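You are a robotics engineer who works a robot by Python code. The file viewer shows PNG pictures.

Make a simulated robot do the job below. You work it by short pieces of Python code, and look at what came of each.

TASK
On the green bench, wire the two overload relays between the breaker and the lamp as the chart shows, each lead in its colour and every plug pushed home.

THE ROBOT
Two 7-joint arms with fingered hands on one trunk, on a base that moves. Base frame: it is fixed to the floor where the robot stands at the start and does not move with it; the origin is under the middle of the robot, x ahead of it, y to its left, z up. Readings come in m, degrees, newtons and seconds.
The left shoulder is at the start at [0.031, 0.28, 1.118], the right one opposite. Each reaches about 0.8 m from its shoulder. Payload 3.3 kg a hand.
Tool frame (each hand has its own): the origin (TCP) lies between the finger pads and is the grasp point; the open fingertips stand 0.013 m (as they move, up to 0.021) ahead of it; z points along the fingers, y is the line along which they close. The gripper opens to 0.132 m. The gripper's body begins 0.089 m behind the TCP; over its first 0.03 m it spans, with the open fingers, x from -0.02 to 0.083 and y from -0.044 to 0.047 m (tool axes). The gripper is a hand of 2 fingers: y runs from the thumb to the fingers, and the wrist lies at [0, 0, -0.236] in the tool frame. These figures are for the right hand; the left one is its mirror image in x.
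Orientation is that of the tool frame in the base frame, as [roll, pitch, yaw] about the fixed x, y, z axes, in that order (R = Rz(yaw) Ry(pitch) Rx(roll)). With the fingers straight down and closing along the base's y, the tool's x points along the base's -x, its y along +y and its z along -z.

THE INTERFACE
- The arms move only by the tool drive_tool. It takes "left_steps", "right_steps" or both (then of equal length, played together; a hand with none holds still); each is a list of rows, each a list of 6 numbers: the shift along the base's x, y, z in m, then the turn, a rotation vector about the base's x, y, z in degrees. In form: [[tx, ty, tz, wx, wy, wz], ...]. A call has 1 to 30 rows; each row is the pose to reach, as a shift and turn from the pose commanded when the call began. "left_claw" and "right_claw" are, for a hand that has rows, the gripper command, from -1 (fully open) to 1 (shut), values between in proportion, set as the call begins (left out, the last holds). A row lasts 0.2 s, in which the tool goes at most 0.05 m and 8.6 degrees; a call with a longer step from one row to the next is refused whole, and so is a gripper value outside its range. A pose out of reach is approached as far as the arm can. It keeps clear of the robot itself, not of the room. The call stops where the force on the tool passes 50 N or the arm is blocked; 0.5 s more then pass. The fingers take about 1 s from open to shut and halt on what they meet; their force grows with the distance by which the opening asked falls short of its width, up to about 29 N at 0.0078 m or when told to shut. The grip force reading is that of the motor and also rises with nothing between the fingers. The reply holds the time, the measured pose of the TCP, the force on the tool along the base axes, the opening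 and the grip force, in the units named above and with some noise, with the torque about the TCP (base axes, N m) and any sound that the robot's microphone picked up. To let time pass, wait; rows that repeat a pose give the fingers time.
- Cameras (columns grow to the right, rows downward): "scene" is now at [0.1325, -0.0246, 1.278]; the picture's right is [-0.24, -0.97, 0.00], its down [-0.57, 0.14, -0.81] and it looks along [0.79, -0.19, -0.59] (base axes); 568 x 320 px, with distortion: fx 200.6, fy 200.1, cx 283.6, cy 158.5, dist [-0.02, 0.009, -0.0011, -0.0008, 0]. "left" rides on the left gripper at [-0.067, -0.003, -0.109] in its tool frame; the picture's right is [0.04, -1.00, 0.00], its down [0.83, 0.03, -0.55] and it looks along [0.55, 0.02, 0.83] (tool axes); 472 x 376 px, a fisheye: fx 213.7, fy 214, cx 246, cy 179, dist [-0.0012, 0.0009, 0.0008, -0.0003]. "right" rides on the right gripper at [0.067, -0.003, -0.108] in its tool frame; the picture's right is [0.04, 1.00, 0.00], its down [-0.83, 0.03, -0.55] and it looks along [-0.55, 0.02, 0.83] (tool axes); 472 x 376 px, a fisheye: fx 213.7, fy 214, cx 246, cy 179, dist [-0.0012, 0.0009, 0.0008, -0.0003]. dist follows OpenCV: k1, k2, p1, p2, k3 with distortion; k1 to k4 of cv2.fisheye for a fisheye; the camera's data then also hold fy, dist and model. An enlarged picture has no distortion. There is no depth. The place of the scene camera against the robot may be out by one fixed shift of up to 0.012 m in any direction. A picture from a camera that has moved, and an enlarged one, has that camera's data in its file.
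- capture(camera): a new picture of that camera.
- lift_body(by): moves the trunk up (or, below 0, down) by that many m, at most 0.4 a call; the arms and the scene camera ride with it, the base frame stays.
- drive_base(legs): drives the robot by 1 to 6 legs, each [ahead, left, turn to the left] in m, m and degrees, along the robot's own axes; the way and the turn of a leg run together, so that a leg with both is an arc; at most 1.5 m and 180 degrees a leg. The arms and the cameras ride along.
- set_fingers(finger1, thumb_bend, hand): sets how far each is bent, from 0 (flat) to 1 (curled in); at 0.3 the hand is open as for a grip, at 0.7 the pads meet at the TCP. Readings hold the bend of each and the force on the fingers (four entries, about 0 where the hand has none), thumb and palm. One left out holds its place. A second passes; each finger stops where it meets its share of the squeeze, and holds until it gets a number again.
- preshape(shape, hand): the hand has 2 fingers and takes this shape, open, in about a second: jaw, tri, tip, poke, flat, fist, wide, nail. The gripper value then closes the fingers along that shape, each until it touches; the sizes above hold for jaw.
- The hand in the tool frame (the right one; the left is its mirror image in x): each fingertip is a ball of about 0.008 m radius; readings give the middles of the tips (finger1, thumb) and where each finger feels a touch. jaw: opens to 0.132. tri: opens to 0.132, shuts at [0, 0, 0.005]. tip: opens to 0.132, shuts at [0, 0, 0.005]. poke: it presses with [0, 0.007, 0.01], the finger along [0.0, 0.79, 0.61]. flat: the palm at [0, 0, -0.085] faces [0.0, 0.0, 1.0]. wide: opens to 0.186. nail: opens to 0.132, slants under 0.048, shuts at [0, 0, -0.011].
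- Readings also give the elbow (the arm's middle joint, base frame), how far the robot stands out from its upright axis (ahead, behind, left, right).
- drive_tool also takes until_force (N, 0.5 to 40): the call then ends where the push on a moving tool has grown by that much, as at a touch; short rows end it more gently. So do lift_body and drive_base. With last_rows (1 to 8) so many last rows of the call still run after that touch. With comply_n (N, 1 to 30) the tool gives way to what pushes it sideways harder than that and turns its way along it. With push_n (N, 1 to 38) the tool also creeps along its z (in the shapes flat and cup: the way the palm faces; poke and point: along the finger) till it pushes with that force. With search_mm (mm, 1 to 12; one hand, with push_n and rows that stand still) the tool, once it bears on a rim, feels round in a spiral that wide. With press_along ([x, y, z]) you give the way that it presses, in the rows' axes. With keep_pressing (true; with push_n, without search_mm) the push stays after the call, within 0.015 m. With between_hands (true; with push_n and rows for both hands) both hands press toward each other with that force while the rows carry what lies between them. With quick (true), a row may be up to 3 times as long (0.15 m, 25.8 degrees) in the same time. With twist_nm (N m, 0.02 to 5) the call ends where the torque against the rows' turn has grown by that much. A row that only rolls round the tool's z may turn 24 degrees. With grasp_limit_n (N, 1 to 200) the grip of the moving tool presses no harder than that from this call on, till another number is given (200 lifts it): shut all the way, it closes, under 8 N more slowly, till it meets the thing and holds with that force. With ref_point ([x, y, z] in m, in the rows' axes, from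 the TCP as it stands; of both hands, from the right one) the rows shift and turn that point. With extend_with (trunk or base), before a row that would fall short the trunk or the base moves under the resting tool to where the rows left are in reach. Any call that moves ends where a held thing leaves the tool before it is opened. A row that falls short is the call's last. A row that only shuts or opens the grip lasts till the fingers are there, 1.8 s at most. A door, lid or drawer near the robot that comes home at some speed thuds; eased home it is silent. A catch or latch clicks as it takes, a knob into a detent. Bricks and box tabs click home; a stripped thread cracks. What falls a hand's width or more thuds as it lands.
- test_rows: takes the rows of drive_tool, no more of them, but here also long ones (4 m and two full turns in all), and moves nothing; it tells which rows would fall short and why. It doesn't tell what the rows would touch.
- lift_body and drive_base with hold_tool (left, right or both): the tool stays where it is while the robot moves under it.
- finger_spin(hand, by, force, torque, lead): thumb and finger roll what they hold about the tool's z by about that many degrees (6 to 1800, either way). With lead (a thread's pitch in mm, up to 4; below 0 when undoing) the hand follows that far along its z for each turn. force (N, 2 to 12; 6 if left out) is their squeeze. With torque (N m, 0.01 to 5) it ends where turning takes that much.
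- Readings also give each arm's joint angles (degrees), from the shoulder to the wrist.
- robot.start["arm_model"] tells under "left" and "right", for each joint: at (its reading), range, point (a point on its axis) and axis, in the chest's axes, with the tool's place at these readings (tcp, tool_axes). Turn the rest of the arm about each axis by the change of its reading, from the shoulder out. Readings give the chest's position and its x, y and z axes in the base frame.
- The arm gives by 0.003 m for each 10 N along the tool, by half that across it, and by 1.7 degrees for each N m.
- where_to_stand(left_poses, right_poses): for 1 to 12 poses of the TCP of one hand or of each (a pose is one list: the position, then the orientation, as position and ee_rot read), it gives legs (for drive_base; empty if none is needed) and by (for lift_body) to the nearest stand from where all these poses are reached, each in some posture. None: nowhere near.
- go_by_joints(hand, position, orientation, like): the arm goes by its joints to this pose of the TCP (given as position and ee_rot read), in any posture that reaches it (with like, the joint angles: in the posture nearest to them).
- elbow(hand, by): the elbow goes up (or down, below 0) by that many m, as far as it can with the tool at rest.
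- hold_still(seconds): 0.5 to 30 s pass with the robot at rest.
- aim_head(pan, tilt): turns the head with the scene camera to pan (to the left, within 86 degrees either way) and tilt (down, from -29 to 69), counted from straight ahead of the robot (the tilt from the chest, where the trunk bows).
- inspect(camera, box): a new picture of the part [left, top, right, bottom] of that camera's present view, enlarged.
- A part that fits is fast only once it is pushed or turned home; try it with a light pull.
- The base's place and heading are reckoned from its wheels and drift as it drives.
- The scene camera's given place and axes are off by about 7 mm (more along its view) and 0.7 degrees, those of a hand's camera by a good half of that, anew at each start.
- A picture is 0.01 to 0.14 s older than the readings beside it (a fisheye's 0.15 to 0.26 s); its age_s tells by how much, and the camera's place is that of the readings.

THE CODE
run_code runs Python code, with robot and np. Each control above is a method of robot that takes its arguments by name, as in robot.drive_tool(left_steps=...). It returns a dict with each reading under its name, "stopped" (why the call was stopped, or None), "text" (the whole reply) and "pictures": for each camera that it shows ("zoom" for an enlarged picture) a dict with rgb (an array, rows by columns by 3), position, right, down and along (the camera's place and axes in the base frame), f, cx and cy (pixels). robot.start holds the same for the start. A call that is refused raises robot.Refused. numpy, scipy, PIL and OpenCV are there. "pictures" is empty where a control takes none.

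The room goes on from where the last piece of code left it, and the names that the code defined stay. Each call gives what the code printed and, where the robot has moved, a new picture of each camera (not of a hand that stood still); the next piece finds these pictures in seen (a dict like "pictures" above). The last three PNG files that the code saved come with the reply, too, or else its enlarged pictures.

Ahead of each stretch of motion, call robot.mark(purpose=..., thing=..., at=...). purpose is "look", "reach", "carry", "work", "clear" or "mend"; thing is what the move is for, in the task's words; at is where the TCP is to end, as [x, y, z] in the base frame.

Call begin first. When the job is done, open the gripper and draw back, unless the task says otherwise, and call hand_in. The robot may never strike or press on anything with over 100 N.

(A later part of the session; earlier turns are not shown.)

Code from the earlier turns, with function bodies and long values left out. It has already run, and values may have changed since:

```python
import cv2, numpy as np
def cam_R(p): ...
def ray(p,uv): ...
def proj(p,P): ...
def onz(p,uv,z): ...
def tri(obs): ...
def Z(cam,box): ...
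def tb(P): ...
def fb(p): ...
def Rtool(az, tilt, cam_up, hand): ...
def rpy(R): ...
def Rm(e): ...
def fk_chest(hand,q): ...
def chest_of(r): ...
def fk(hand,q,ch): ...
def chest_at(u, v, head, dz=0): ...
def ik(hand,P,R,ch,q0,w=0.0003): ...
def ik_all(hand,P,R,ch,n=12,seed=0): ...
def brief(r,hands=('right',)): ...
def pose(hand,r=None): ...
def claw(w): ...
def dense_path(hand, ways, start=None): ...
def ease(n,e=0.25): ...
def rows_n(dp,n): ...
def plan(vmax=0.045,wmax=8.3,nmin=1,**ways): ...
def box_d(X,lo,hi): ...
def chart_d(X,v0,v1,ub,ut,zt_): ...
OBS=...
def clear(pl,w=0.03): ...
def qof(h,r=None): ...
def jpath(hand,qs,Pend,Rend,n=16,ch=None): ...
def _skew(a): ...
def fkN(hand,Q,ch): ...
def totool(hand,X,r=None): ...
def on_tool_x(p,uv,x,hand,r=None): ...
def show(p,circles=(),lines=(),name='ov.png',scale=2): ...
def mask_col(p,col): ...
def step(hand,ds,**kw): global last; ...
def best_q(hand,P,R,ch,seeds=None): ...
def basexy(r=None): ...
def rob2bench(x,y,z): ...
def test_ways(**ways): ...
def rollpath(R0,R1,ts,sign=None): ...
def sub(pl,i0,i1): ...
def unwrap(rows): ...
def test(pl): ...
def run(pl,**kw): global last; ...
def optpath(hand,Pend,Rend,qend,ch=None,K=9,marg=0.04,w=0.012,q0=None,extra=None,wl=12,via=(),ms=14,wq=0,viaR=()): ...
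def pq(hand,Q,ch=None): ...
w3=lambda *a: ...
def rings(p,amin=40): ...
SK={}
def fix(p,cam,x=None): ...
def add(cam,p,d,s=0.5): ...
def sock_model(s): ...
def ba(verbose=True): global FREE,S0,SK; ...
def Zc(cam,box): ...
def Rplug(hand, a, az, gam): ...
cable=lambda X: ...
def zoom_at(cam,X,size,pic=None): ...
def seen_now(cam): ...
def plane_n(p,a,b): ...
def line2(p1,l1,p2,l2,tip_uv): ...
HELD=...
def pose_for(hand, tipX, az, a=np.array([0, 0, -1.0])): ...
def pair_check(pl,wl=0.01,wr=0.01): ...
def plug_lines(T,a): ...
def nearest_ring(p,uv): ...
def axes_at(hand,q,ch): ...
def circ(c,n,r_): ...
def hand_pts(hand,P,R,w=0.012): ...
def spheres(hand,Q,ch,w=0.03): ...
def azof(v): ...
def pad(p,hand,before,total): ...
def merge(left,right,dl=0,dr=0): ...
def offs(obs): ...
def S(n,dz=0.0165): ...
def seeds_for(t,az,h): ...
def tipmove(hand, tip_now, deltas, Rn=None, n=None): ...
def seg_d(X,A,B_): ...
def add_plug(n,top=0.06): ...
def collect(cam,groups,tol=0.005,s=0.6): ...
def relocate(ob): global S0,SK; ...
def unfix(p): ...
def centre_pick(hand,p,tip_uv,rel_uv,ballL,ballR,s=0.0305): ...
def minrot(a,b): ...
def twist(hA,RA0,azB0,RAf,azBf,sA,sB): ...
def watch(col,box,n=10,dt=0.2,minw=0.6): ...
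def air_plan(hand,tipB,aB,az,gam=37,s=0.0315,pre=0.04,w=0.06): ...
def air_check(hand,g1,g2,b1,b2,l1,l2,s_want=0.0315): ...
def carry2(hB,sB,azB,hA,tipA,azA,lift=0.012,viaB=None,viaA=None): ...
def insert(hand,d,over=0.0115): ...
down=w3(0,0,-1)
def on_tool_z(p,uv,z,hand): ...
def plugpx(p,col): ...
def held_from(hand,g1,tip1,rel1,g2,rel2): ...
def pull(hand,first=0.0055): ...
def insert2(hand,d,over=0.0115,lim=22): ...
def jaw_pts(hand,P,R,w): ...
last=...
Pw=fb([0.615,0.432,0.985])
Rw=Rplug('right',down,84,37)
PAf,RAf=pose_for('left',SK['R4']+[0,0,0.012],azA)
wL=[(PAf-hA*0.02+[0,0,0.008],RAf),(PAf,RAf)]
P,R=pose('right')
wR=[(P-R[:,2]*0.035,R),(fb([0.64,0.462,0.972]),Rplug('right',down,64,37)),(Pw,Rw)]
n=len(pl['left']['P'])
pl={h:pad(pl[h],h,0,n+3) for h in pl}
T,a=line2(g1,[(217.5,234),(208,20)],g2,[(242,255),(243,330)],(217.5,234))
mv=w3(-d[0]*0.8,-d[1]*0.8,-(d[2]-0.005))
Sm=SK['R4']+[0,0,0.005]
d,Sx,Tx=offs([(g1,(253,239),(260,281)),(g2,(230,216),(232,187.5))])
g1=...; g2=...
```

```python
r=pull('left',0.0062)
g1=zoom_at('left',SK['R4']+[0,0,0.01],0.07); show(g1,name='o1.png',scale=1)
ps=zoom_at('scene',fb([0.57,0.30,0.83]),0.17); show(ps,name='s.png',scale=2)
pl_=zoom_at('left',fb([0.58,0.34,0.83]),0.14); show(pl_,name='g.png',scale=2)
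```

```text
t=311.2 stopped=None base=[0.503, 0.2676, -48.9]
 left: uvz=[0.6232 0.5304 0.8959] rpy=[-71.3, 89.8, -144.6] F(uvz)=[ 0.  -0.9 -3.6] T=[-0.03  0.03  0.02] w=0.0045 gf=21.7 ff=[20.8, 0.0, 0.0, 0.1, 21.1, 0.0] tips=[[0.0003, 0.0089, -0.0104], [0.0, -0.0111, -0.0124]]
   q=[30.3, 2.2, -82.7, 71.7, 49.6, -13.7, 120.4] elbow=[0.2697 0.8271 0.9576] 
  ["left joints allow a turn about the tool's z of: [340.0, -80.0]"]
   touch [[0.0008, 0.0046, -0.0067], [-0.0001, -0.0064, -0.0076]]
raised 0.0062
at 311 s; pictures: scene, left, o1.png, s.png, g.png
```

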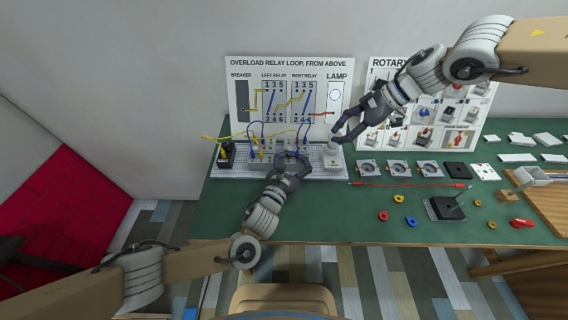

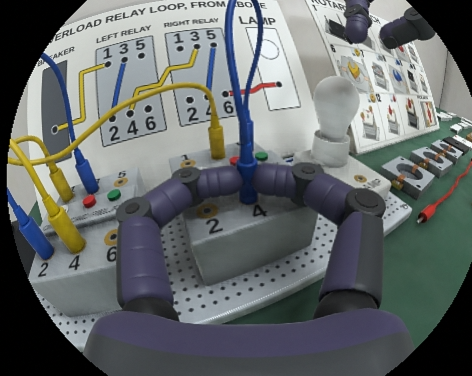

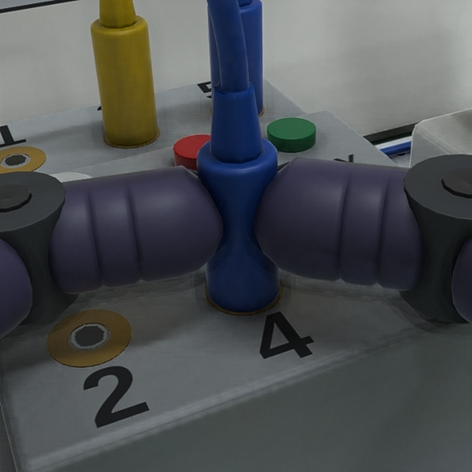

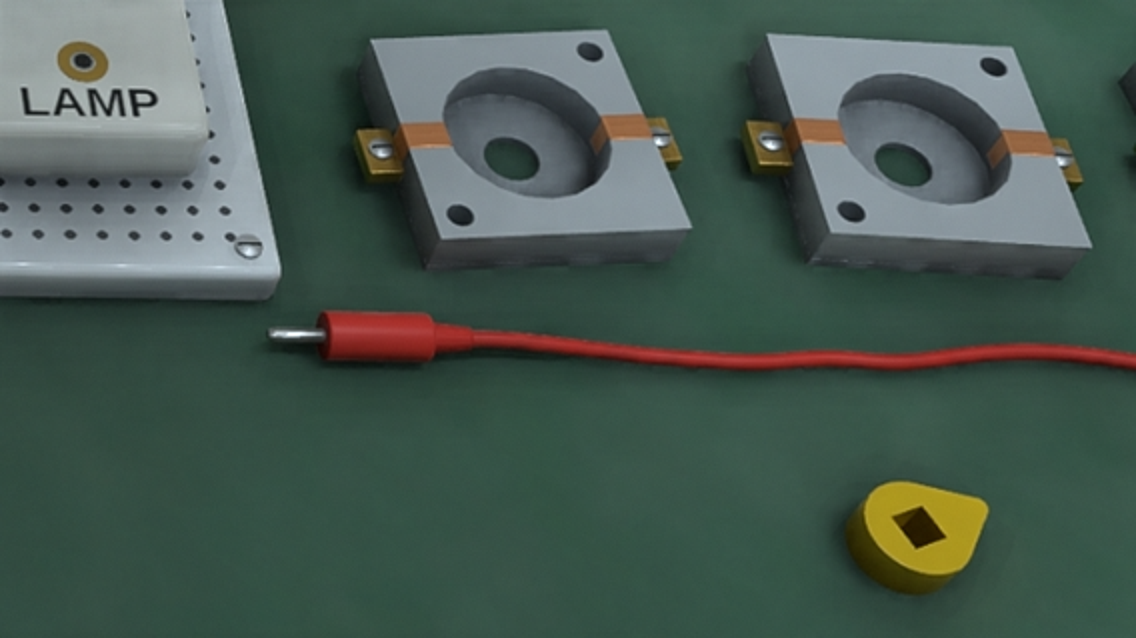

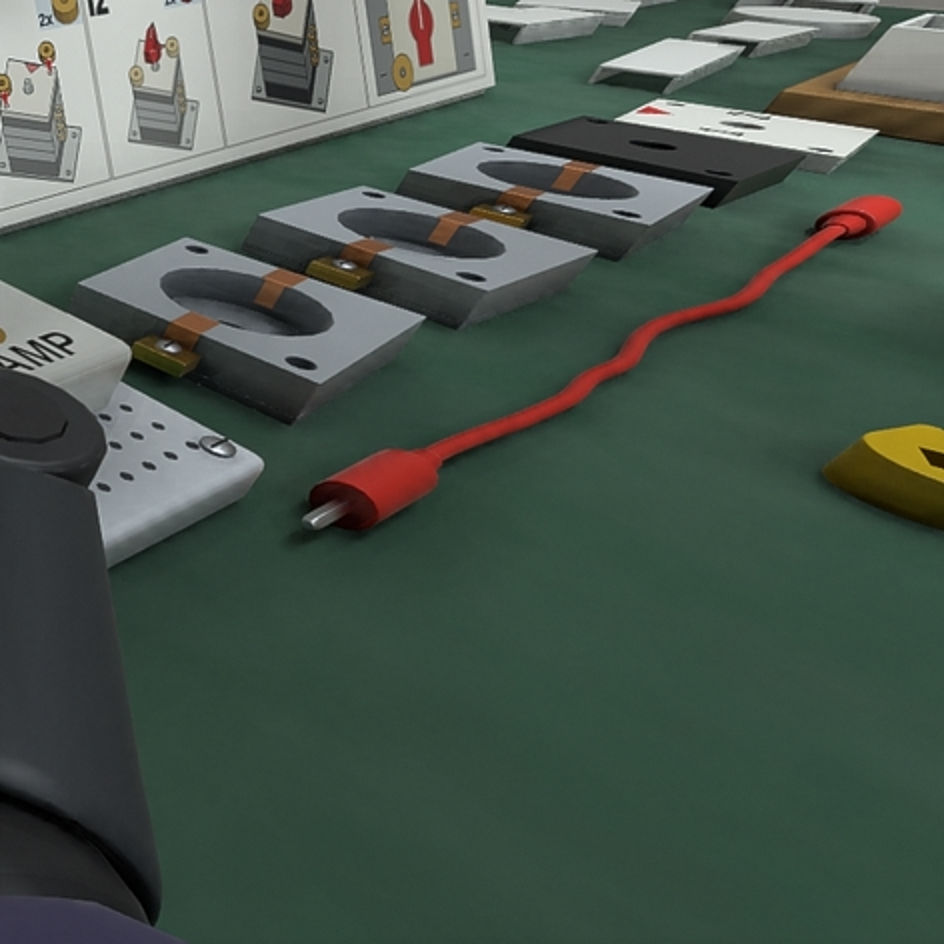

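```python
add_plug('R4'); OBS['arch4']=lambda X:seg_d(X,[0.625,0.53,0.965],[0.675,0.512,0.965])-0.025
H=lambda *a:np.array(a,float)/2
for nm,u1,u2 in [('house FL top',(440,238),(318,384)),('house FL bot',(425,267),(292,422)),('house FR top',(691,228),(426,317)),('house RL top',(372,39),(80,283)),('tab FL top',(370,171),(186,368)),('tab RL top',(355,129),(133,345)),('tip',(267,335),(304,523)),('rel',(473,338),(437,455)),('board screw',(249,246),(217,446))]:
    X,res=tri([(ps,H(*u1)),(pl_,H(*u2))]); print(nm,tb(X),res)
print('board corner',tb(onz(ps,[H(281,262),H(272,298)],0.83)))
pf=zoom_at('scene',fb([0.564,0.03,0.826]),0.16); show(pf,name='s.png',scale=2)
```

```text
house FL top [0.5883 0.3286 0.8348] [0.0003 0.0003]
house FL bot [0.5884 0.3284 0.8215] [0.0004 0.0004]
house FR top [0.5938 0.2651 0.8349] [0.0002 0.0002]
house RL top [0.6511 0.3338 0.8353] [0.0005 0.0005]
tab FL top [0.6119 0.3399 0.8288] [0.001 0.001]
tab RL top [0.6261 0.3409 0.8281] [0.0007 0.0007]
tip [0.5642 0.3731 0.8258] [0. 0.]
rel [0.5636 0.3235 0.8281] [0.0002 0.0002]
board screw [0.5841 0.3766 0.8347] [0.0003 0.0003]
board corner [[0.5832 0.3676 0.83  ]
 [0.5723 0.3716 0.83  ]]
at 311 s; pictures: s.png
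```

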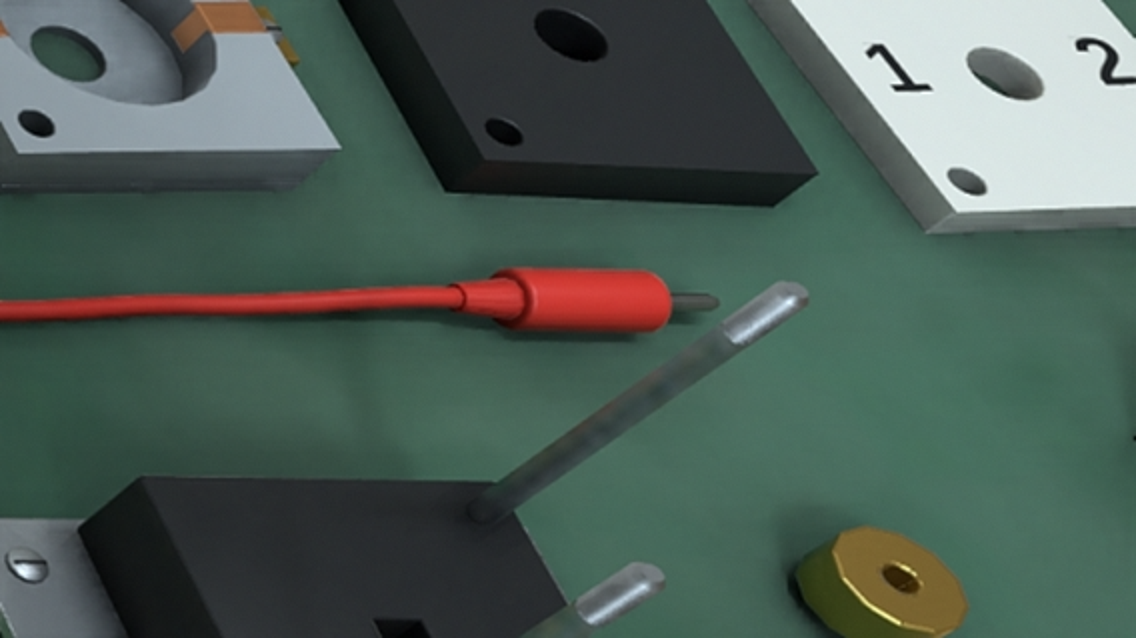

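```python
OBS['house1']=lambda X:box_d(X,[0.588,0.265,0.82],[0.657,0.331,0.8353])
OBS['posts']=lambda X:box_d(X,[0.45,0.05,0.82],[0.54,0.18,0.90])
OBS['cams']=lambda X:box_d(X,[0.43,0.22,0.82],[0.53,0.33,0.835])
ch=chest_of(last)
HELD['left']=dict(tip=w3(-0.0194,-0.0004,0.029),a=w3(-0.6,0,0.8)); HELD['right']=dict(tip=w3(-0.030,0,-0.007),a=w3(-1,0,0))
for az in (-15,-25,-35,-45):
    o=[]
    for dz in (0.012,-0.022):
        Pf,Rf=pose_for('left',SK['LAMP']+[0,0,dz],az); q,e,m=best_q('left',Pf,Rf,ch,seeds=[[95,-5,-110,60,-40,-5,35]]); o.append((q.round(0).tolist(),round(e,4),round(m)))
    print('LAMP',az,o)
for az in (30,35,40):
    Pf,Rf=pose_for('right',SK['R6']-[0,0,0.014],az); q,e,m=best_q('right',Pf,Rf,ch,seeds=[[30,10,-80,90,45,-15,120]]); print('R6',az,q.round(0),round(e,4),round(m))
for z in (0.87,0.8165):
    q,e,m=best_q('right',fb([0.564,0.343,z]),Rtool(-87,0,True,'right'),ch,seeds=[[95,15,-110,80,-65,5,-20]]); print('pick',q.round(0),round(e,4),round(m))
for pl_p in ([0.50,0.50,0.92],[0.50,0.53,0.92]):
    for az in (-30,-45):
        q,e,m=best_q('left',fb(pl_p),Rplug('left',down,az,37),ch,seeds=[[100,25,-100,100,-55,-20,30]]); print('air',pl_p,az,q.round(0),round(e,4),round(m))
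```

```text
LAMP -15 [([59.0, -23.0, -60.0, 52.0, -33.0, -66.0, -8.0], np.float64(0.0101), 0), ([57.0, -23.0, -64.0, 49.0, -26.0, -62.0, -12.0], np.float64(0.0107), 0)]
LAMP -25 [([63.0, -23.0, -59.0, 47.0, -41.0, -58.0, -10.0], np.float64(0.0035), 0), ([59.0, -23.0, -62.0, 45.0, -32.0, -56.0, -17.0], np.float64(0.0038), 0)]
LAMP -35 [([68.0, -22.0, -61.0, 43.0, -47.0, -48.0, -12.0], np.float64(0.0001), 1), ([62.0, -22.0, -61.0, 41.0, -39.0, -47.0, -22.0], np.float64(0.0001), 1)]
LAMP -45 [([74.0, -20.0, -71.0, 41.0, -51.0, -30.0, -10.0], np.float64(0.0001), 3), ([66.0, -21.0, -64.0, 38.0, -44.0, -36.0, -24.0], np.float64(0.0002), 2)]
R6 30 [ 11.  15. -44.  91.  15.  -2. 107.] 0.0 38
R6 35 [ 14.  19. -46.  90.  10.   0. 112.] 0.0 42
R6 40 [ 12.  17. -36.  89.  -3.   4. 110.] 0.0001 40
pick [ 102.   20. -120.   81.  -65.   14.  -30.] 0.0 19
pick [  93.   19. -117.   75.  -64.    8.  -34.] 0.0 20
air [0.5, 0.5, 0.92] -30 [  99.  -10. -106.  102.  -64.  -32.   78.] 0.0 13
air [0.5, 0.5, 0.92] -45 [  92.    1. -100.  104.  -57.  -31.   49.] 0.0 24
air [0.5, 0.53, 0.92] -30 [ 101.   -5. -108.  109.  -62.  -33.   79.] 0.0 18
air [0.5, 0.53, 0.92] -45 [  93.    7. -101.  110.  -56.  -32.   48.] 0.0 28
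at 311 s; pictures: none, as the robot has not moved
```

```python
sh=fb([0.09*np.sin(np.radians(2.2)),-0.09,0]); ch2=(ch[0]+sh,ch[1])
for az in (-25,-30,-35):
    o=[]
    for dz in (0.012,-0.022):
        Pf,Rf=pose_for('left',SK['LAMP']+[0,0,dz],az); q,e,m=best_q('left',Pf,Rf,ch2,seeds=[[95,-5,-110,60,-40,-5,35]]); o.append((q.round(0).tolist(),round(e,4),round(m)))
    print('LAMP',az,o)
Pf,Rf=pose_for('right',SK['R6']-[0,0,0.014],35); print('R6',best_q('right',Pf,Rf,ch2,seeds=[[30,10,-80,90,45,-15,120]]))
print('pick',best_q('right',fb([0.564,0.343,0.8165]),Rtool(-86,0,True,'right'),ch2,seeds=[[95,15,-110,80,-65,5,-20]]))
Pw=fb([0.446,0.652,0.935]); Rw=Rplug('left',down,-47,37)
qw,e,m=best_q('left',Pw,Rw,ch,seeds=[[100,25,-100,100,-55,-20,30]])
P,R=pose('left')
Q,c=optpath('left',Pw,Rw,qw,K=9,marg=0.03,w=0.016,via=[(1,P-R[:,2]*0.04+[0,0,0.003],300)],viaR=[(1,R,30)],ms=8); pq('left',Q); wL=jpath('left',Q,Pw,Rw,n=18)
Rk=Rtool(-86,0,True,'right'); Ph=fb([0.564,0.343,0.90])-sh
wR=[(fb([0.585,0.433,0.955]),Rtool(-92,-18,True,'right')),(Ph,Rk)]
print(tb(wR[0][1][:,2]),tb(pose('right')[1][:,2]))
```

```text
LAMP -25 [([81.0, -6.0, -88.0, 69.0, -60.0, -36.0, 36.0], np.float64(0.0), 17), ([72.0, -6.0, -81.0, 66.0, -55.0, -43.0, 23.0], np.float64(0.0001), 17)]
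LAMP -30 [([81.0, -4.0, -88.0, 71.0, -57.0, -33.0, 30.0], np.float64(0.0), 19), ([73.0, -4.0, -84.0, 68.0, -53.0, -38.0, 20.0], np.float64(0.0001), 19)]
LAMP -35 [([81.0, -2.0, -88.0, 72.0, -55.0, -30.0, 24.0], np.float64(0.0), 21), ([74.0, -2.0, -85.0, 69.0, -51.0, -33.0, 16.0], np.float64(0.0001), 21)]
R6 (array([ 19.687 ,   6.6718, -56.8425,  80.1234,  20.5496,  -2.29  , 109.4069]), np.float64(4.989739992252365e-06), np.float64(29.671814729998715))
pick (array([  91.9975,    3.7084, -117.6995,   65.7884,  -64.7837,   11.6373,  -27.6607]), np.float64(1.3485202732723964e-05), np.float64(19.2162556518296))
[ 26.   7. -85.  83.  54. -16. 114.] [0.584 0.546 0.901] z [ 0.93 -0.38 -0.  ] cam [ 0. -0.  1.] elb [0.25 0.85 0.95]
[ 29.  16. -89.  94.  51. -18. 106.] [0.561 0.554 0.907] z [ 0.88 -0.48 -0.02] cam [-0.06 -0.15  0.99] elb [0.26 0.89 0.95]
[ 35.  25. -93. 103.  43. -20.  98.] [0.544 0.561 0.91 ] z [ 0.79 -0.6  -0.09] cam [-0.19 -0.38  0.91] elb [0.27 0.94 0.98]
[ 45.  34. -98. 110.  31. -23.  90.] [0.53  0.57  0.912] z [ 0.69 -0.7  -0.19] cam [-0.39 -0.58  0.71] elb [0.3  0.98 1.02]
[  57.   39. -102.  117.   16.  -26.   82.] [0.515 0.582 0.915] z [ 0.58 -0.74 -0.33] cam [-0.62 -0.67  0.42] elb [0.32 1.01 1.07]
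[  69.   42. -106.  122.    1.  -29.   73.] [0.499 0.595 0.918] z [ 0.5  -0.73 -0.47] cam [-0.81 -0.58  0.05] elb [0.33 1.02 1.11]
[  82.   42. -109.  127.  -15.  -32.   65.] [0.482 0.611 0.922] z [ 0.44 -0.67 -0.6 ] cam [-0.9  -0.31 -0.3 ] elb [0.35 1.02 1.16]
[  94.   38. -112.  132.  -31.  -34.   56.] [0.464 0.63  0.928] z [ 0.41 -0.57 -0.72] cam [-0.82  0.11 -0.56] elb [0.37 1.   1.21]
[ 105.   30. -115.  138.  -45.  -34.   47.] [0.446 0.652 0.935] z [ 0.41 -0.44 -0.8 ] cam [-0.54  0.58 -0.6 ] elb [0.38 0.97 1.26]
[ 0.0108  0.3088 -0.9511] [ 0.0682  0.6022 -0.7955]
at 311 s; pictures: none, as the robot has not moved
```

```python
robot.mark(purpose='clear',thing='blue plug in socket 4 of the right relay',at=Pw.round(3).tolist())
r=step('left',[[0,0,-0.001],[0,0,-0.001]],left_claw=claw(0.016))
ch=chest_of(last); P,R=pose('left')
Q,c=optpath('left',Pw,Rw,qw,K=9,marg=0.03,w=0.016,via=[(1,P-R[:,2]*0.04+[0,0,0.003],300)],viaR=[(1,R,30)],ms=8); wL=jpath('left',Q,Pw,Rw,n=18)
pl=merge((wL,{}),(wR,dict(vmax=0.015,wmax=4)),0,10); pair_check(pl,0.016,0.016); clear(pl,0.016)
robot.mark(purpose='reach',thing='red lead plug',at=(Ph+sh).round(3).tolist())
if test(pl): run(pl)
```

```text
t=312.1 stopped=None base=[0.5031, 0.2676, -48.9]
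 left: uvz=[0.6239 0.5311 0.8966] rpy=[-43.4, 89.7, -116.7] F(uvz)=[ 0.4 -0.   0.1] T=[-0.02  0.02  0.03] w=0.0119 gf=0.0 ff=[0.0, 0.0, 0.1, 0.0, 0.0, 0.0] tips=[[0.0007, 0.0141, -0.0107], [-0.0004, -0.016, -0.0111]]
   q=[30.2, 2.2, -82.7, 71.6, 49.6, -13.4, 120.4] elbow=[0.2697 0.8271 0.9576] 
  ["left joints allow a turn about the tool's z of: [340.0, -80.0]"]
   touch None
hand gap, relief distance, cord needed: [(0.099, 0.16, 0.24), (0.114, 0.174, 0.261), (0.128, 0.187, 0.278), (0.14, 0.196, 0.29), (0.145, 0.205, 0.3), (0.15, 0.213, 0.308), (0.15, 0.216, 0.313), (0.151, 0.218, 0.317), (0.153, 0.22, 0.319), (0.161, 0.228, 0.326), (0.163, 0.236, 0.331), (0.175, 0.247, 0.338), (0.187, 0.256, 0.344), (0.195, 0.262, 0.348), (0.2, 0.266, 0.351)]
left clear {'bench': (0.029, 0, 12), 'Lrelay': (0.007, 0, 4), 'Rrelay': (0.004, 0, 2), 'Lmid': (0.029, 0, 2), 'Rmid': (0.008, 0, 0), 'board': (0.05, 0, 9), 'arch2': (0.049, 6, 4), 'plugR3': (0.052, 0, 0), 'plugL4': (0.037, 0, 4), 'arch3': (0.04, 0, 4), 'plugR4': (0.002, 0, 1), 'arch4': (0.036, 0, 1)}
right clear {'bulb': (0.034, 20, 5), 'Rrelay': (0.054, 28, 1), 'lamp': (0.039, 28, 1), 'board': (0.058, 21, 1), 'arch4': (0.056, 0, 1)}
29 rows: ['every row is in reach', 'left fingertips at the last pose, as now bent (base frame): [[0.774, 0.071, 0.943], [0.804, 0.067, 0.943]]']
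t=319.0 stopped=None base=[0.503, 0.2676, -48.9]
 left: uvz=[0.4475 0.6525 0.9347] rpy=[179.8, -37.2, -98.0] F(uvz)=[-0.2  0.  -0.7] T=[-0.01 -0.01 -0.03] w=0.015 gf=0.0 ff=[0.0, 0.0, 0.0, 0.1, 0.0, 0.0] tips=[[-0.0002, 0.0165, -0.0106], [-0.0002, -0.0169, -0.0106]]
   q=[104.8, 29.1, -115.1, 138.4, -44.9, -35.5, 48.0] elbow=[0.3824 0.9656 1.2632]
 right: uvz=[0.5601 0.4333 0.8992] rpy=[179.8, -0.1, -137.3] F(uvz)=[ 0.3  0.3 -0.4] T=[ 0.04 -0.   -0.02] w=0.016 gf=0.1 ff=[0.0, 0.0, 0.0, 0.0, 0.0, 0.0] tips=[[-0.0002, 0.016, 0.0058], [-0.0003, -0.0174, 0.0052]]
   q=[109.8, 3.7, -127.7, 78.9, -57.3, 24.6, -15.8] elbow=[0.424  0.293  1.2896] 
  ["left joints allow a turn about the tool's z of: [220.0, -120.0]", "right joints allow a turn about the tool's z of: [200.0, -170.0]"]
   touch left None
   touch right None
at 319 s; pictures: scene, right, left
```

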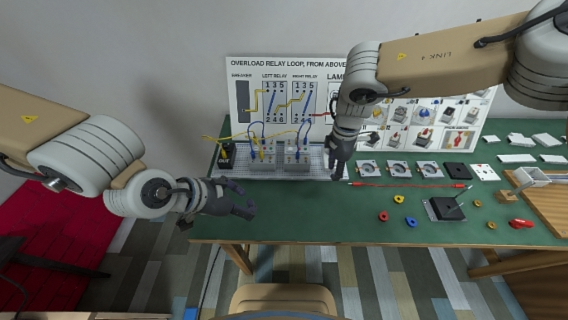

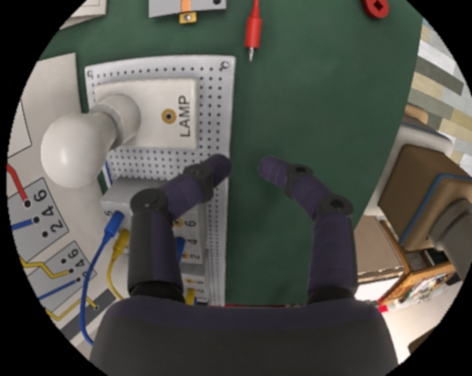

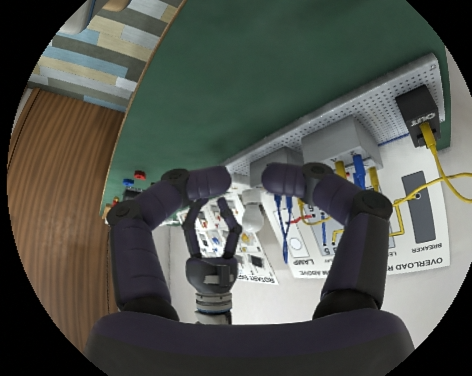

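```python
last=robot.drive_base(legs=[[-0.002,-0.09,0]]); brief(last,('left','right')); print(basexy())
```

```text
t=320.5 stopped=None base=[0.4367, 0.2113, -49.3]
 left: uvz=[0.4482 0.5606 0.9341] rpy=[-180.0, -36.8, -98.3] F(uvz)=[ 0.1  0.6 -1.3] T=[-0.   -0.02 -0.02] w=0.015 gf=0.0 ff=[0.1, 0.1, 0.0, 0.1, 0.0, 0.0] tips=[[-0.0002, 0.0165, -0.0106], [-0.0002, -0.0169, -0.0106]]
   q=[105.1, 28.8, -115.1, 138.3, -45.1, -35.2, 48.3] elbow=[0.3834 0.876  1.2644]
 right: uvz=[0.562 0.345 0.898] rpy=[179.8, 0.0, -137.4] F(uvz)=[-0.8 -0.   0.1] T=[ 0.01 -0.03  0.02] w=0.016 gf=0.0 ff=[0.1, 0.1, 0.1, 0.1, 0.0, 0.0] tips=[[-0.0002, 0.016, 0.0058], [-0.0003, -0.0174, 0.0052]]
   q=[109.7, 3.7, -127.7, 78.8, -57.3, 24.7, -15.8] elbow=[0.4226 0.2032 1.285 ] 
  []
(array([0.1098, 0.4725]), 1.8000000000000043)
at 320 s; pictures: scene, right, left
```

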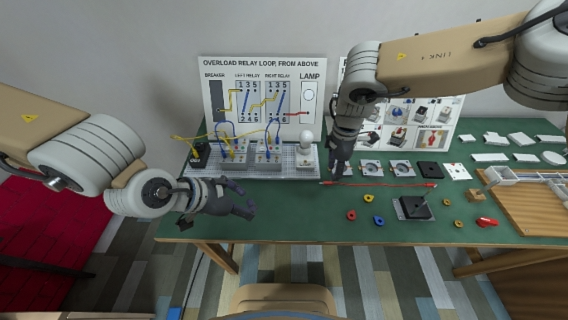

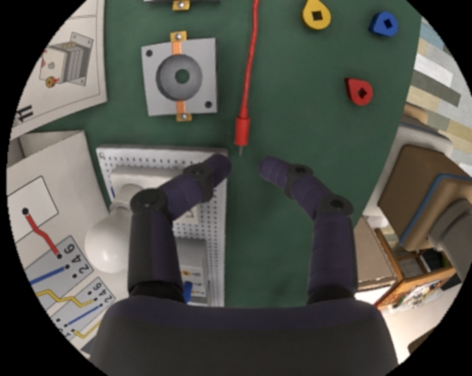

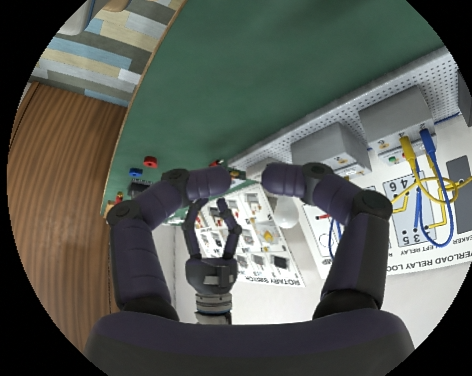

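```python
last=robot.preshape(shape='nail',hand='right'); last=robot.preshape(shape='jaw',hand='left'); brief(last,('left','right'))
ob=collect('scene',[['L6'],['L5'],['R2','R1'],['R6'],['LAMP']],tol=0.008)+collect('right',[['LAMP'],['R6']],tol=0.008)
print([(o[0],o[3]) for o in ob]); relocate(ob); print(tb(SK['LAMP']),tb(SK['R6']))
g=Zc('right',[170,70,290,190]); show(g,name='g.png',scale=2)
```

```text
t=322.3 stopped=None base=[0.4369, 0.2115, -49.3]
 left: uvz=[0.4479 0.5639 0.9357] rpy=[-180.0, -37.0, -98.4] F(uvz)=[-0.7 -1.1 -0.6] T=[ 0.01  0.01 -0.02] w=0.1241 gf=0.0 ff=[0.1, 0.0, 0.0, 0.0, 0.1, 0.0] tips=[[0.0003, 0.0722, 0.0048], [0.0004, -0.0722, 0.0058]]
   q=[105.0, 28.8, -115.1, 138.3, -45.1, -35.2, 48.3] elbow=[0.3831 0.8767 1.2639]
 right: uvz=[0.5611 0.3452 0.899 ] rpy=[179.8, -0.1, -137.4] F(uvz)=[ 0.1 -0.3 -0.5] T=[-0.03 -0.01 -0.01] w=0.1314 gf=0.0 ff=[0.0, 0.1, 0.1, 0.0, 0.0, 0.0] tips=[[-0.0005, 0.0734, 0.0056], [-0.0001, -0.0759, 0.0045]]
   q=[109.8, 3.7, -127.7, 78.8, -57.3, 24.7, -15.8] elbow=[0.4207 0.2052 1.288 ] 
  []
[('scene', 'L6'), ('scene', 'L5'), ('scene', 'R2'), ('scene', 'R1'), ('scene', 'R6'), ('scene', 'LAMP'), ('right', 'LAMP'), ('right', 'R6')]
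shift [ 0.0003  0.0001  0.0005 -0.0001] res mm {'scene': [0.3, 0.4, 0.2, 0.3, 0.3, 0.3], 'left': [], 'right': [1.5, 1.2]}
[0.6252 0.4176 0.8557] [0.6182 0.5084 0.8801]
at 322 s; pictures: scene, right, left, g.png
```

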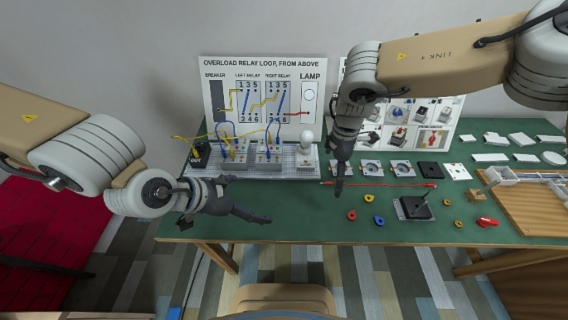

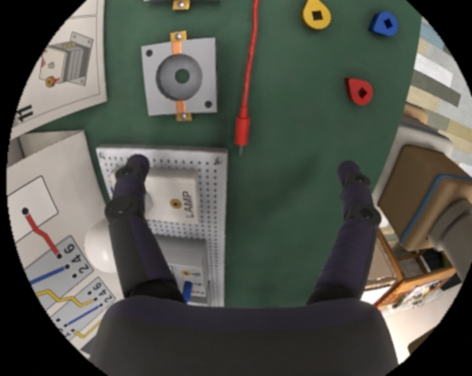

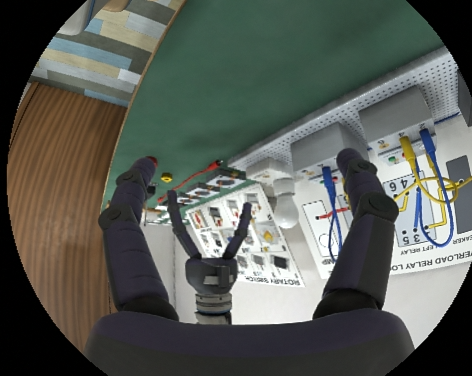

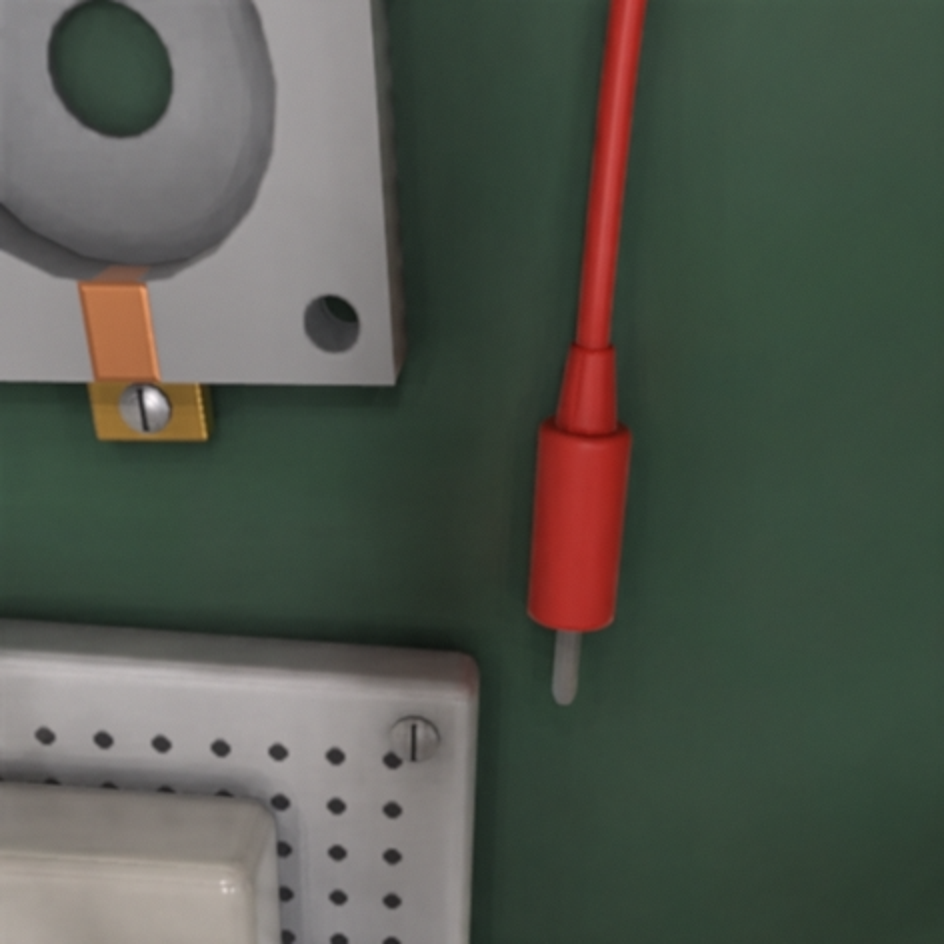

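```python
T_,E_=onz(g,[(282,352),(297.5,173)],0.826); print(tb(T_),tb(E_),azof(T_-E_),np.linalg.norm(T_-E_))
print('housing',tb(onz(g,[(197,193),(0,190)],0.835)),'tab',tb(onz(g,[(104,220),(49,220)],0.829)),'board',tb(onz(g,[(0,311),(237,327)],0.821)))
aR=(T_-E_)/np.linalg.norm(T_-E_); GR_=T_-aR*0.0295; print(tb(GR_))
Rk=Rtool(azof(aR)-180+4,0,True,'right'); Pk=GR_.copy(); Pk[2]=0.838
for y in (0.02,0.037,0.05):
    print(y,[tb(GR_+Rk@w3(sx*0.0105,sy*y,0))[:2].round(4).tolist() for sy in (1,-1) for sx in (1,-1)])
```

```text
[0.564  0.3717 0.826 ] [0.5645 0.3219 0.826 ] 90.58495080500515 0.049818729200320315
housing [[0.5882 0.3267 0.835 ]
 [0.635  0.3307 0.835 ]] tab [[0.612  0.3375 0.829 ]
 [0.6258 0.3389 0.829 ]] board [[0.6442 0.3693 0.821 ]
 [0.5774 0.3675 0.821 ]]
[0.5643 0.3422 0.826 ]
0.02 [[0.5452, 0.3301], [0.5435, 0.351], [0.5851, 0.3333], [0.5834, 0.3542]]
0.037 [[0.5283, 0.3287], [0.5266, 0.3497], [0.602, 0.3347], [0.6004, 0.3556]]
0.05 [[0.5153, 0.3277], [0.5136, 0.3486], [0.615, 0.3357], [0.6133, 0.3566]]
at 322 s; pictures: none, as the robot has not moved
```

```python
Pk[2]=0.833
pl=plan(right=[(Pk,Rk)],vmax=0.010); n=len(pl['right']['P'])+4; pl['right']=pad(pl['right'],'right',2,n)
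Pl_,Rl_=pose('left'); pl['left']=dict(P=np.array([Pl_]*n),R=np.array([Rl_]*n),rows=np.zeros((n,6)))
robot.mark(purpose='reach',thing='red lead plug',at=Pk.round(3).tolist())
run(pl,right_claw=claw(0.0185),left_claw=claw(0.028))
g=Zc('right',[186,120,306,240]); show(g,name='g.png',scale=2)
g6=zoom_at('scene',fb([0.58,0.34,0.83]),0.07); show(g6,name='s.png',scale=2)
```

```text
t=327.1 stopped=None base=[0.4369, 0.2115, -49.3]
 right: uvz=[0.565  0.3428 0.8344] rpy=[-179.9, 0.1, -136.3] F(uvz)=[-1.   0.7 -0.1] T=[-0.01 -0.04 -0.02] w=0.0178 gf=0.1 ff=[0.0, 0.0, 0.0, 0.0, 0.0, 0.1] tips=[[0.0, 0.0168, -0.011], [0.0004, -0.0177, -0.0117]]
   q=[99.8, 3.3, -127.4, 72.8, -56.3, 18.3, -20.7] elbow=[0.4358 0.2039 1.2342]
 left: uvz=[0.4479 0.5639 0.9358] rpy=[-180.0, -37.0, -98.4] F(uvz)=[-0.2 -0.5  0.2] T=[ 0.01 -0.03  0.  ] w=0.0283 gf=0.0 ff=[0.0, 0.1, 0.1, 0.1, 0.0, 0.0] tips=[[0.0, 0.022, 0.0047], [0.0001, -0.0222, 0.0053]]
   q=[105.7, 28.8, -114.9, 138.6, -45.5, -34.8, 49.0] elbow=[0.3831 0.8767 1.2639] 
  ["left joints allow a turn about the tool's z of: [220.0, -120.0]", "right joints allow a turn about the tool's z of: [210.0, -160.0]"]
   touch right None
   touch left None
at 327 s; pictures: scene, right, left, g.png, s.png
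```

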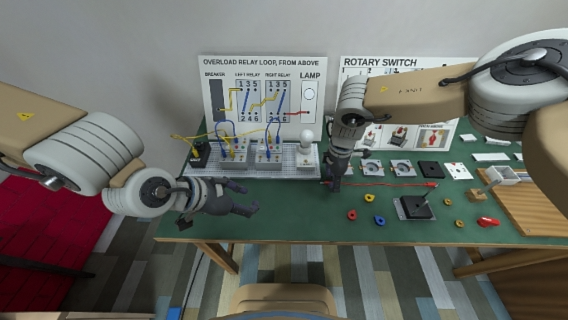

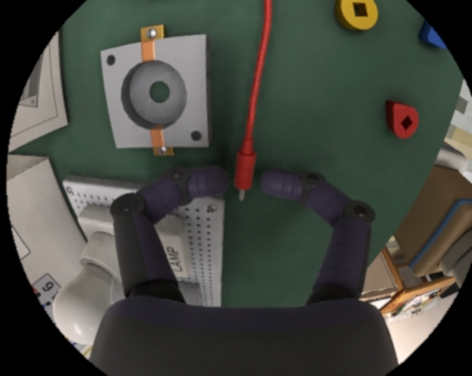

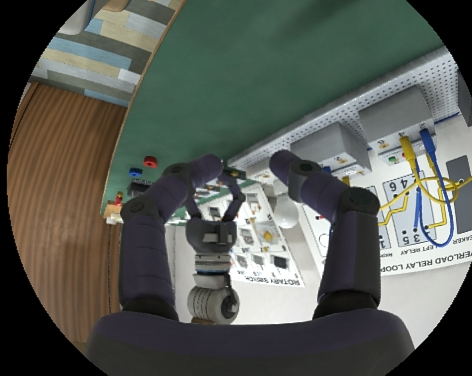

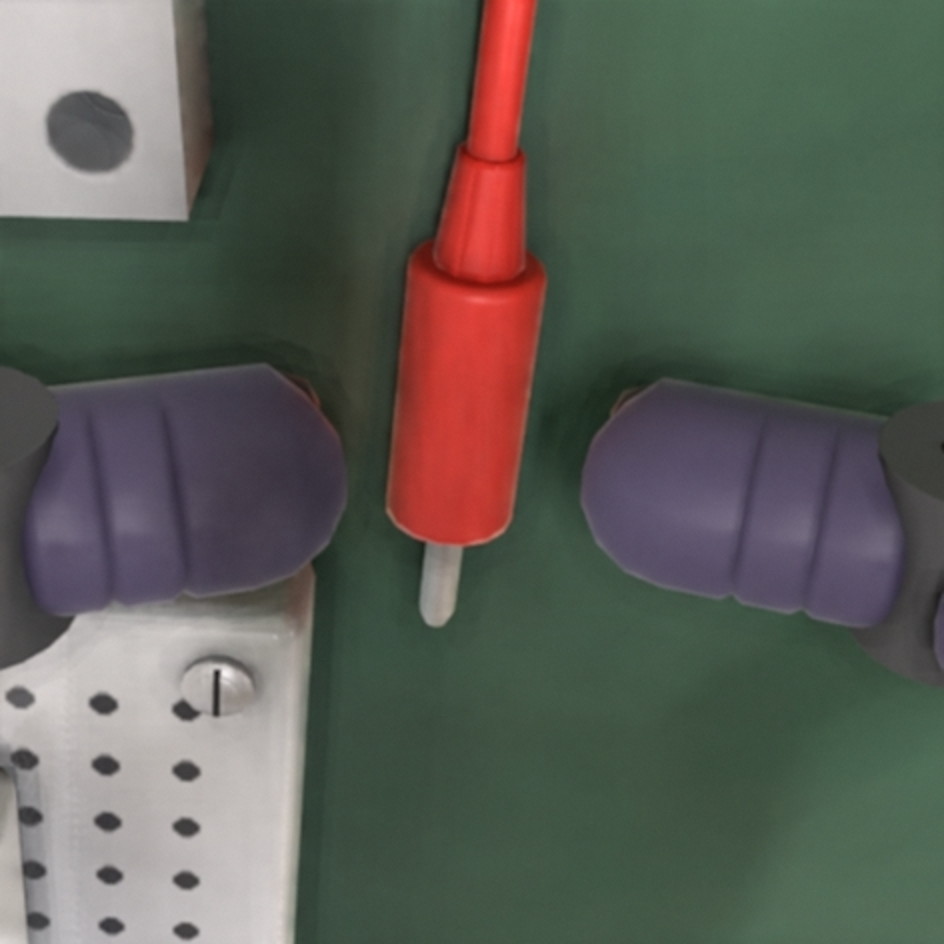

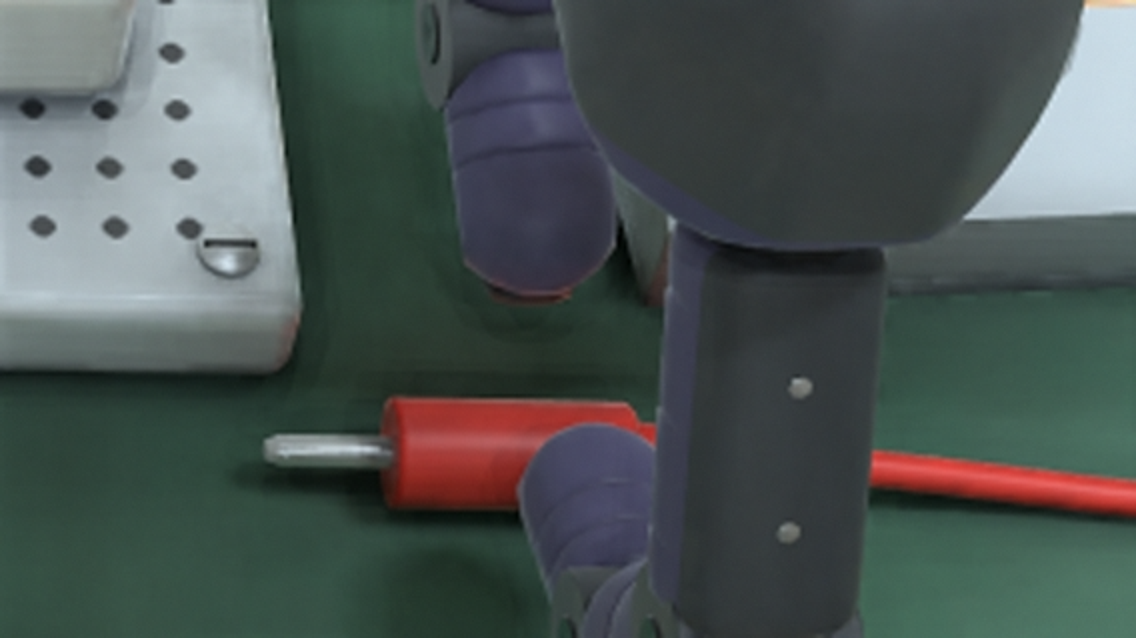

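```python
d=centre_pick('right',g,(217,312),(247,75),(173,240),(291,245),s=0.0298)
print('housing corner in tool',totool('right',onz(g,(94,110),0.835)))
z0=tb(pose('right')[0])[2]; dx,dy=d[:2]*0.6
r=step('right',[[dx,dy,-0.005],[dx,dy,-0.010],[dx,dy,0.8200-z0],[dx,dy,0.8175-z0],[dx,dy,0.8155-z0],[dx,dy,0.8135-z0]],until_force=3)
g=Zc('right',[186,120,306,240]); show(g,name='g.png',scale=2)
```

```text
len 0.0502699507015547 az 90.55557603218921 balls [[0.0, -0.007297652925021492, -0.01062585452840202], [0.0, 0.011321438756489796, -0.01111958585975989]] shift [-0.0003  0.0002]
housing corner in tool [ 0.0173 -0.0201 -0.0006]
t=328.9 stopped=stopped in row 6 (right hand): the force on the tool changed by as much as was asked; the commanded pose now lies on the row's line, as far along as the tool got base=[0.4369, 0.2115, -49.3]
 right: uvz=[0.5631 0.3428 0.817 ] rpy=[-179.8, 0.1, -136.3] F(uvz)=[0.9 1.3 1.7] T=[-0.02 -0.05  0.01] w=0.0184 gf=0.1 ff=[0.5, 0.0, 0.0, 0.0, 1.6, 0.1] tips=[[0.0, 0.0168, -0.011], [-0.0007, -0.0182, -0.0113]]
   q=[97.4, 2.7, -128.3, 70.9, -55.1, 17.2, -21.3] elbow=[0.4351 0.2069 1.221 ] 
  ["right joints allow a turn about the tool's z of: [210.0, -160.0]", "stopped in row 6 (right hand): the force on the tool changed by as much as was asked; the commanded pose now lies on the row's line, as far along as the tool got"]
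   touch [[0.0005, 0.0164, -0.003], [-0.0001, -0.016, -0.0028]]
at 329 s; pictures: scene, right, g.png
```

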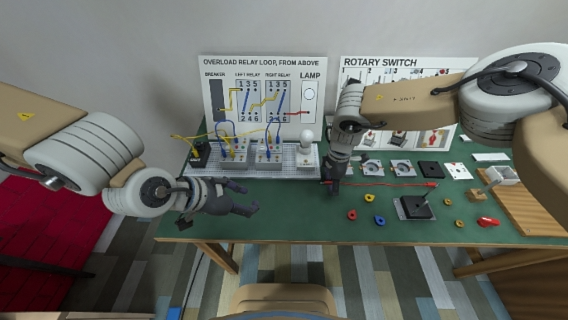

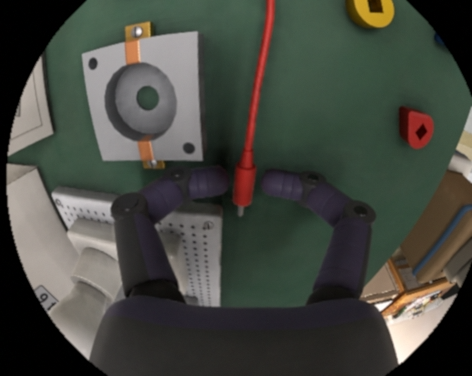

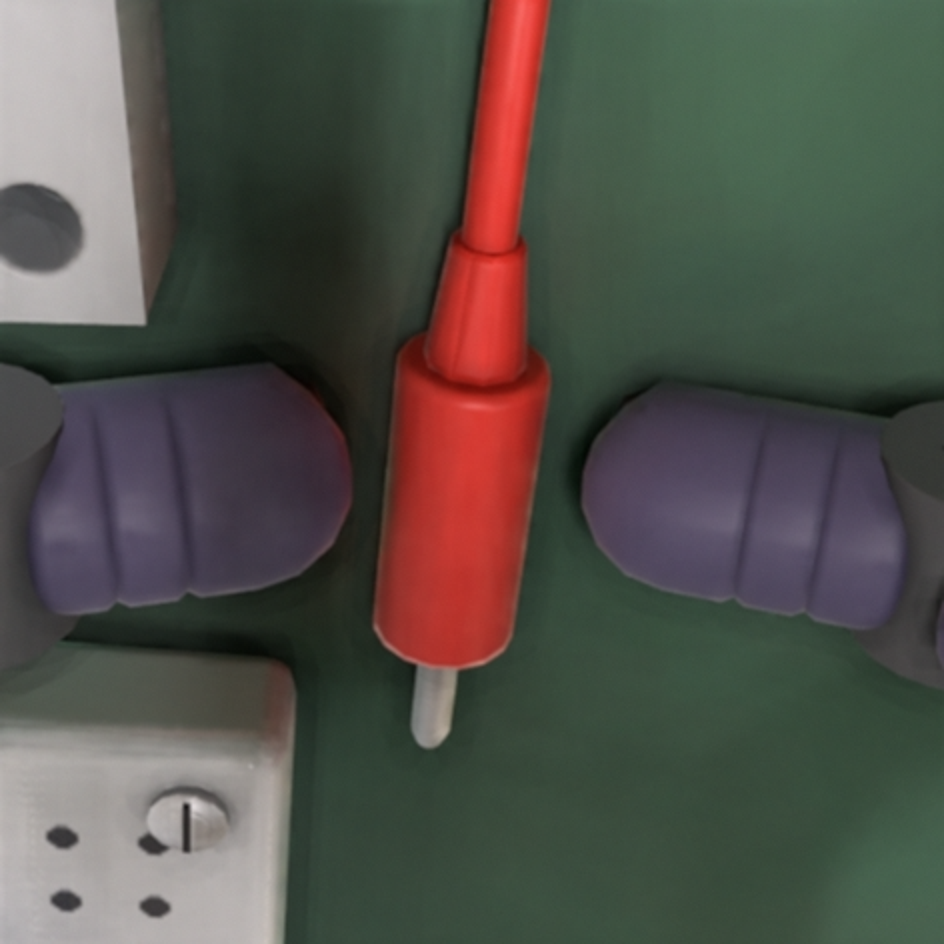

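```python
r=step('right',[[0,0,0]],right_claw=1.0,grasp_limit_n=8)
robot.mark(purpose='carry',thing='red lead',at=fb([0.562,0.45,1.22]).round(3).tolist())
r=step('right',[[0,0,0.004],[0,0,0.009],[0,0,0.015],[0,0,0.021]],right_claw=1.0,grasp_limit_n=17)
g=Zc('right',[186,120,306,240]); show(g,name='g.png',scale=2)
```

```text
t=329.6 stopped=None base=[0.4369, 0.2115, -49.3]
 right: uvz=[0.5629 0.343  0.8174] rpy=[-179.9, 0.1, -136.3] F(uvz)=[-1.  -1.4  1.8] T=[ 0.    0.   -0.01] w=0.0088 gf=7.5 ff=[2.6, 0.1, 0.0, 0.1, 2.1, 0.0] tips=[[0.0, 0.0118, -0.0103], [-0.0002, -0.0132, -0.0106]]
   q=[97.4, 2.6, -128.3, 70.8, -55.2, 17.4, -21.3] elbow=[0.4347 0.2089 1.2242] 
  ["right joints allow a turn about the tool's z of: [210.0, -160.0]"]
   touch [[-0.0008, 0.0076, -0.0068], [0.0003, -0.0086, -0.0077]]
t=330.8 stopped=None base=[0.4369, 0.2115, -49.3]
 right: uvz=[0.5635 0.3431 0.8368] rpy=[-179.8, 0.1, -136.3] F(uvz)=[-0.8  0.4  0.4] T=[-0.03 -0.01 -0.02] w=0.007 gf=16.9 ff=[12.6, 0.0, 0.0, 0.0, 12.8, 0.0] tips=[[0.0, 0.0091, -0.012], [-0.0002, -0.0116, -0.0118]]
   q=[98.8, 4.1, -124.1, 72.2, -59.6, 16.7, -22.5] elbow=[0.4322 0.2052 1.2294] 
  ["right joints allow a turn about the tool's z of: [210.0, -160.0]"]
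   touch [[-0.0001, 0.0046, -0.0117], [0.0, -0.0064, -0.0106]]
at 331 s; pictures: scene, right, g.png
```

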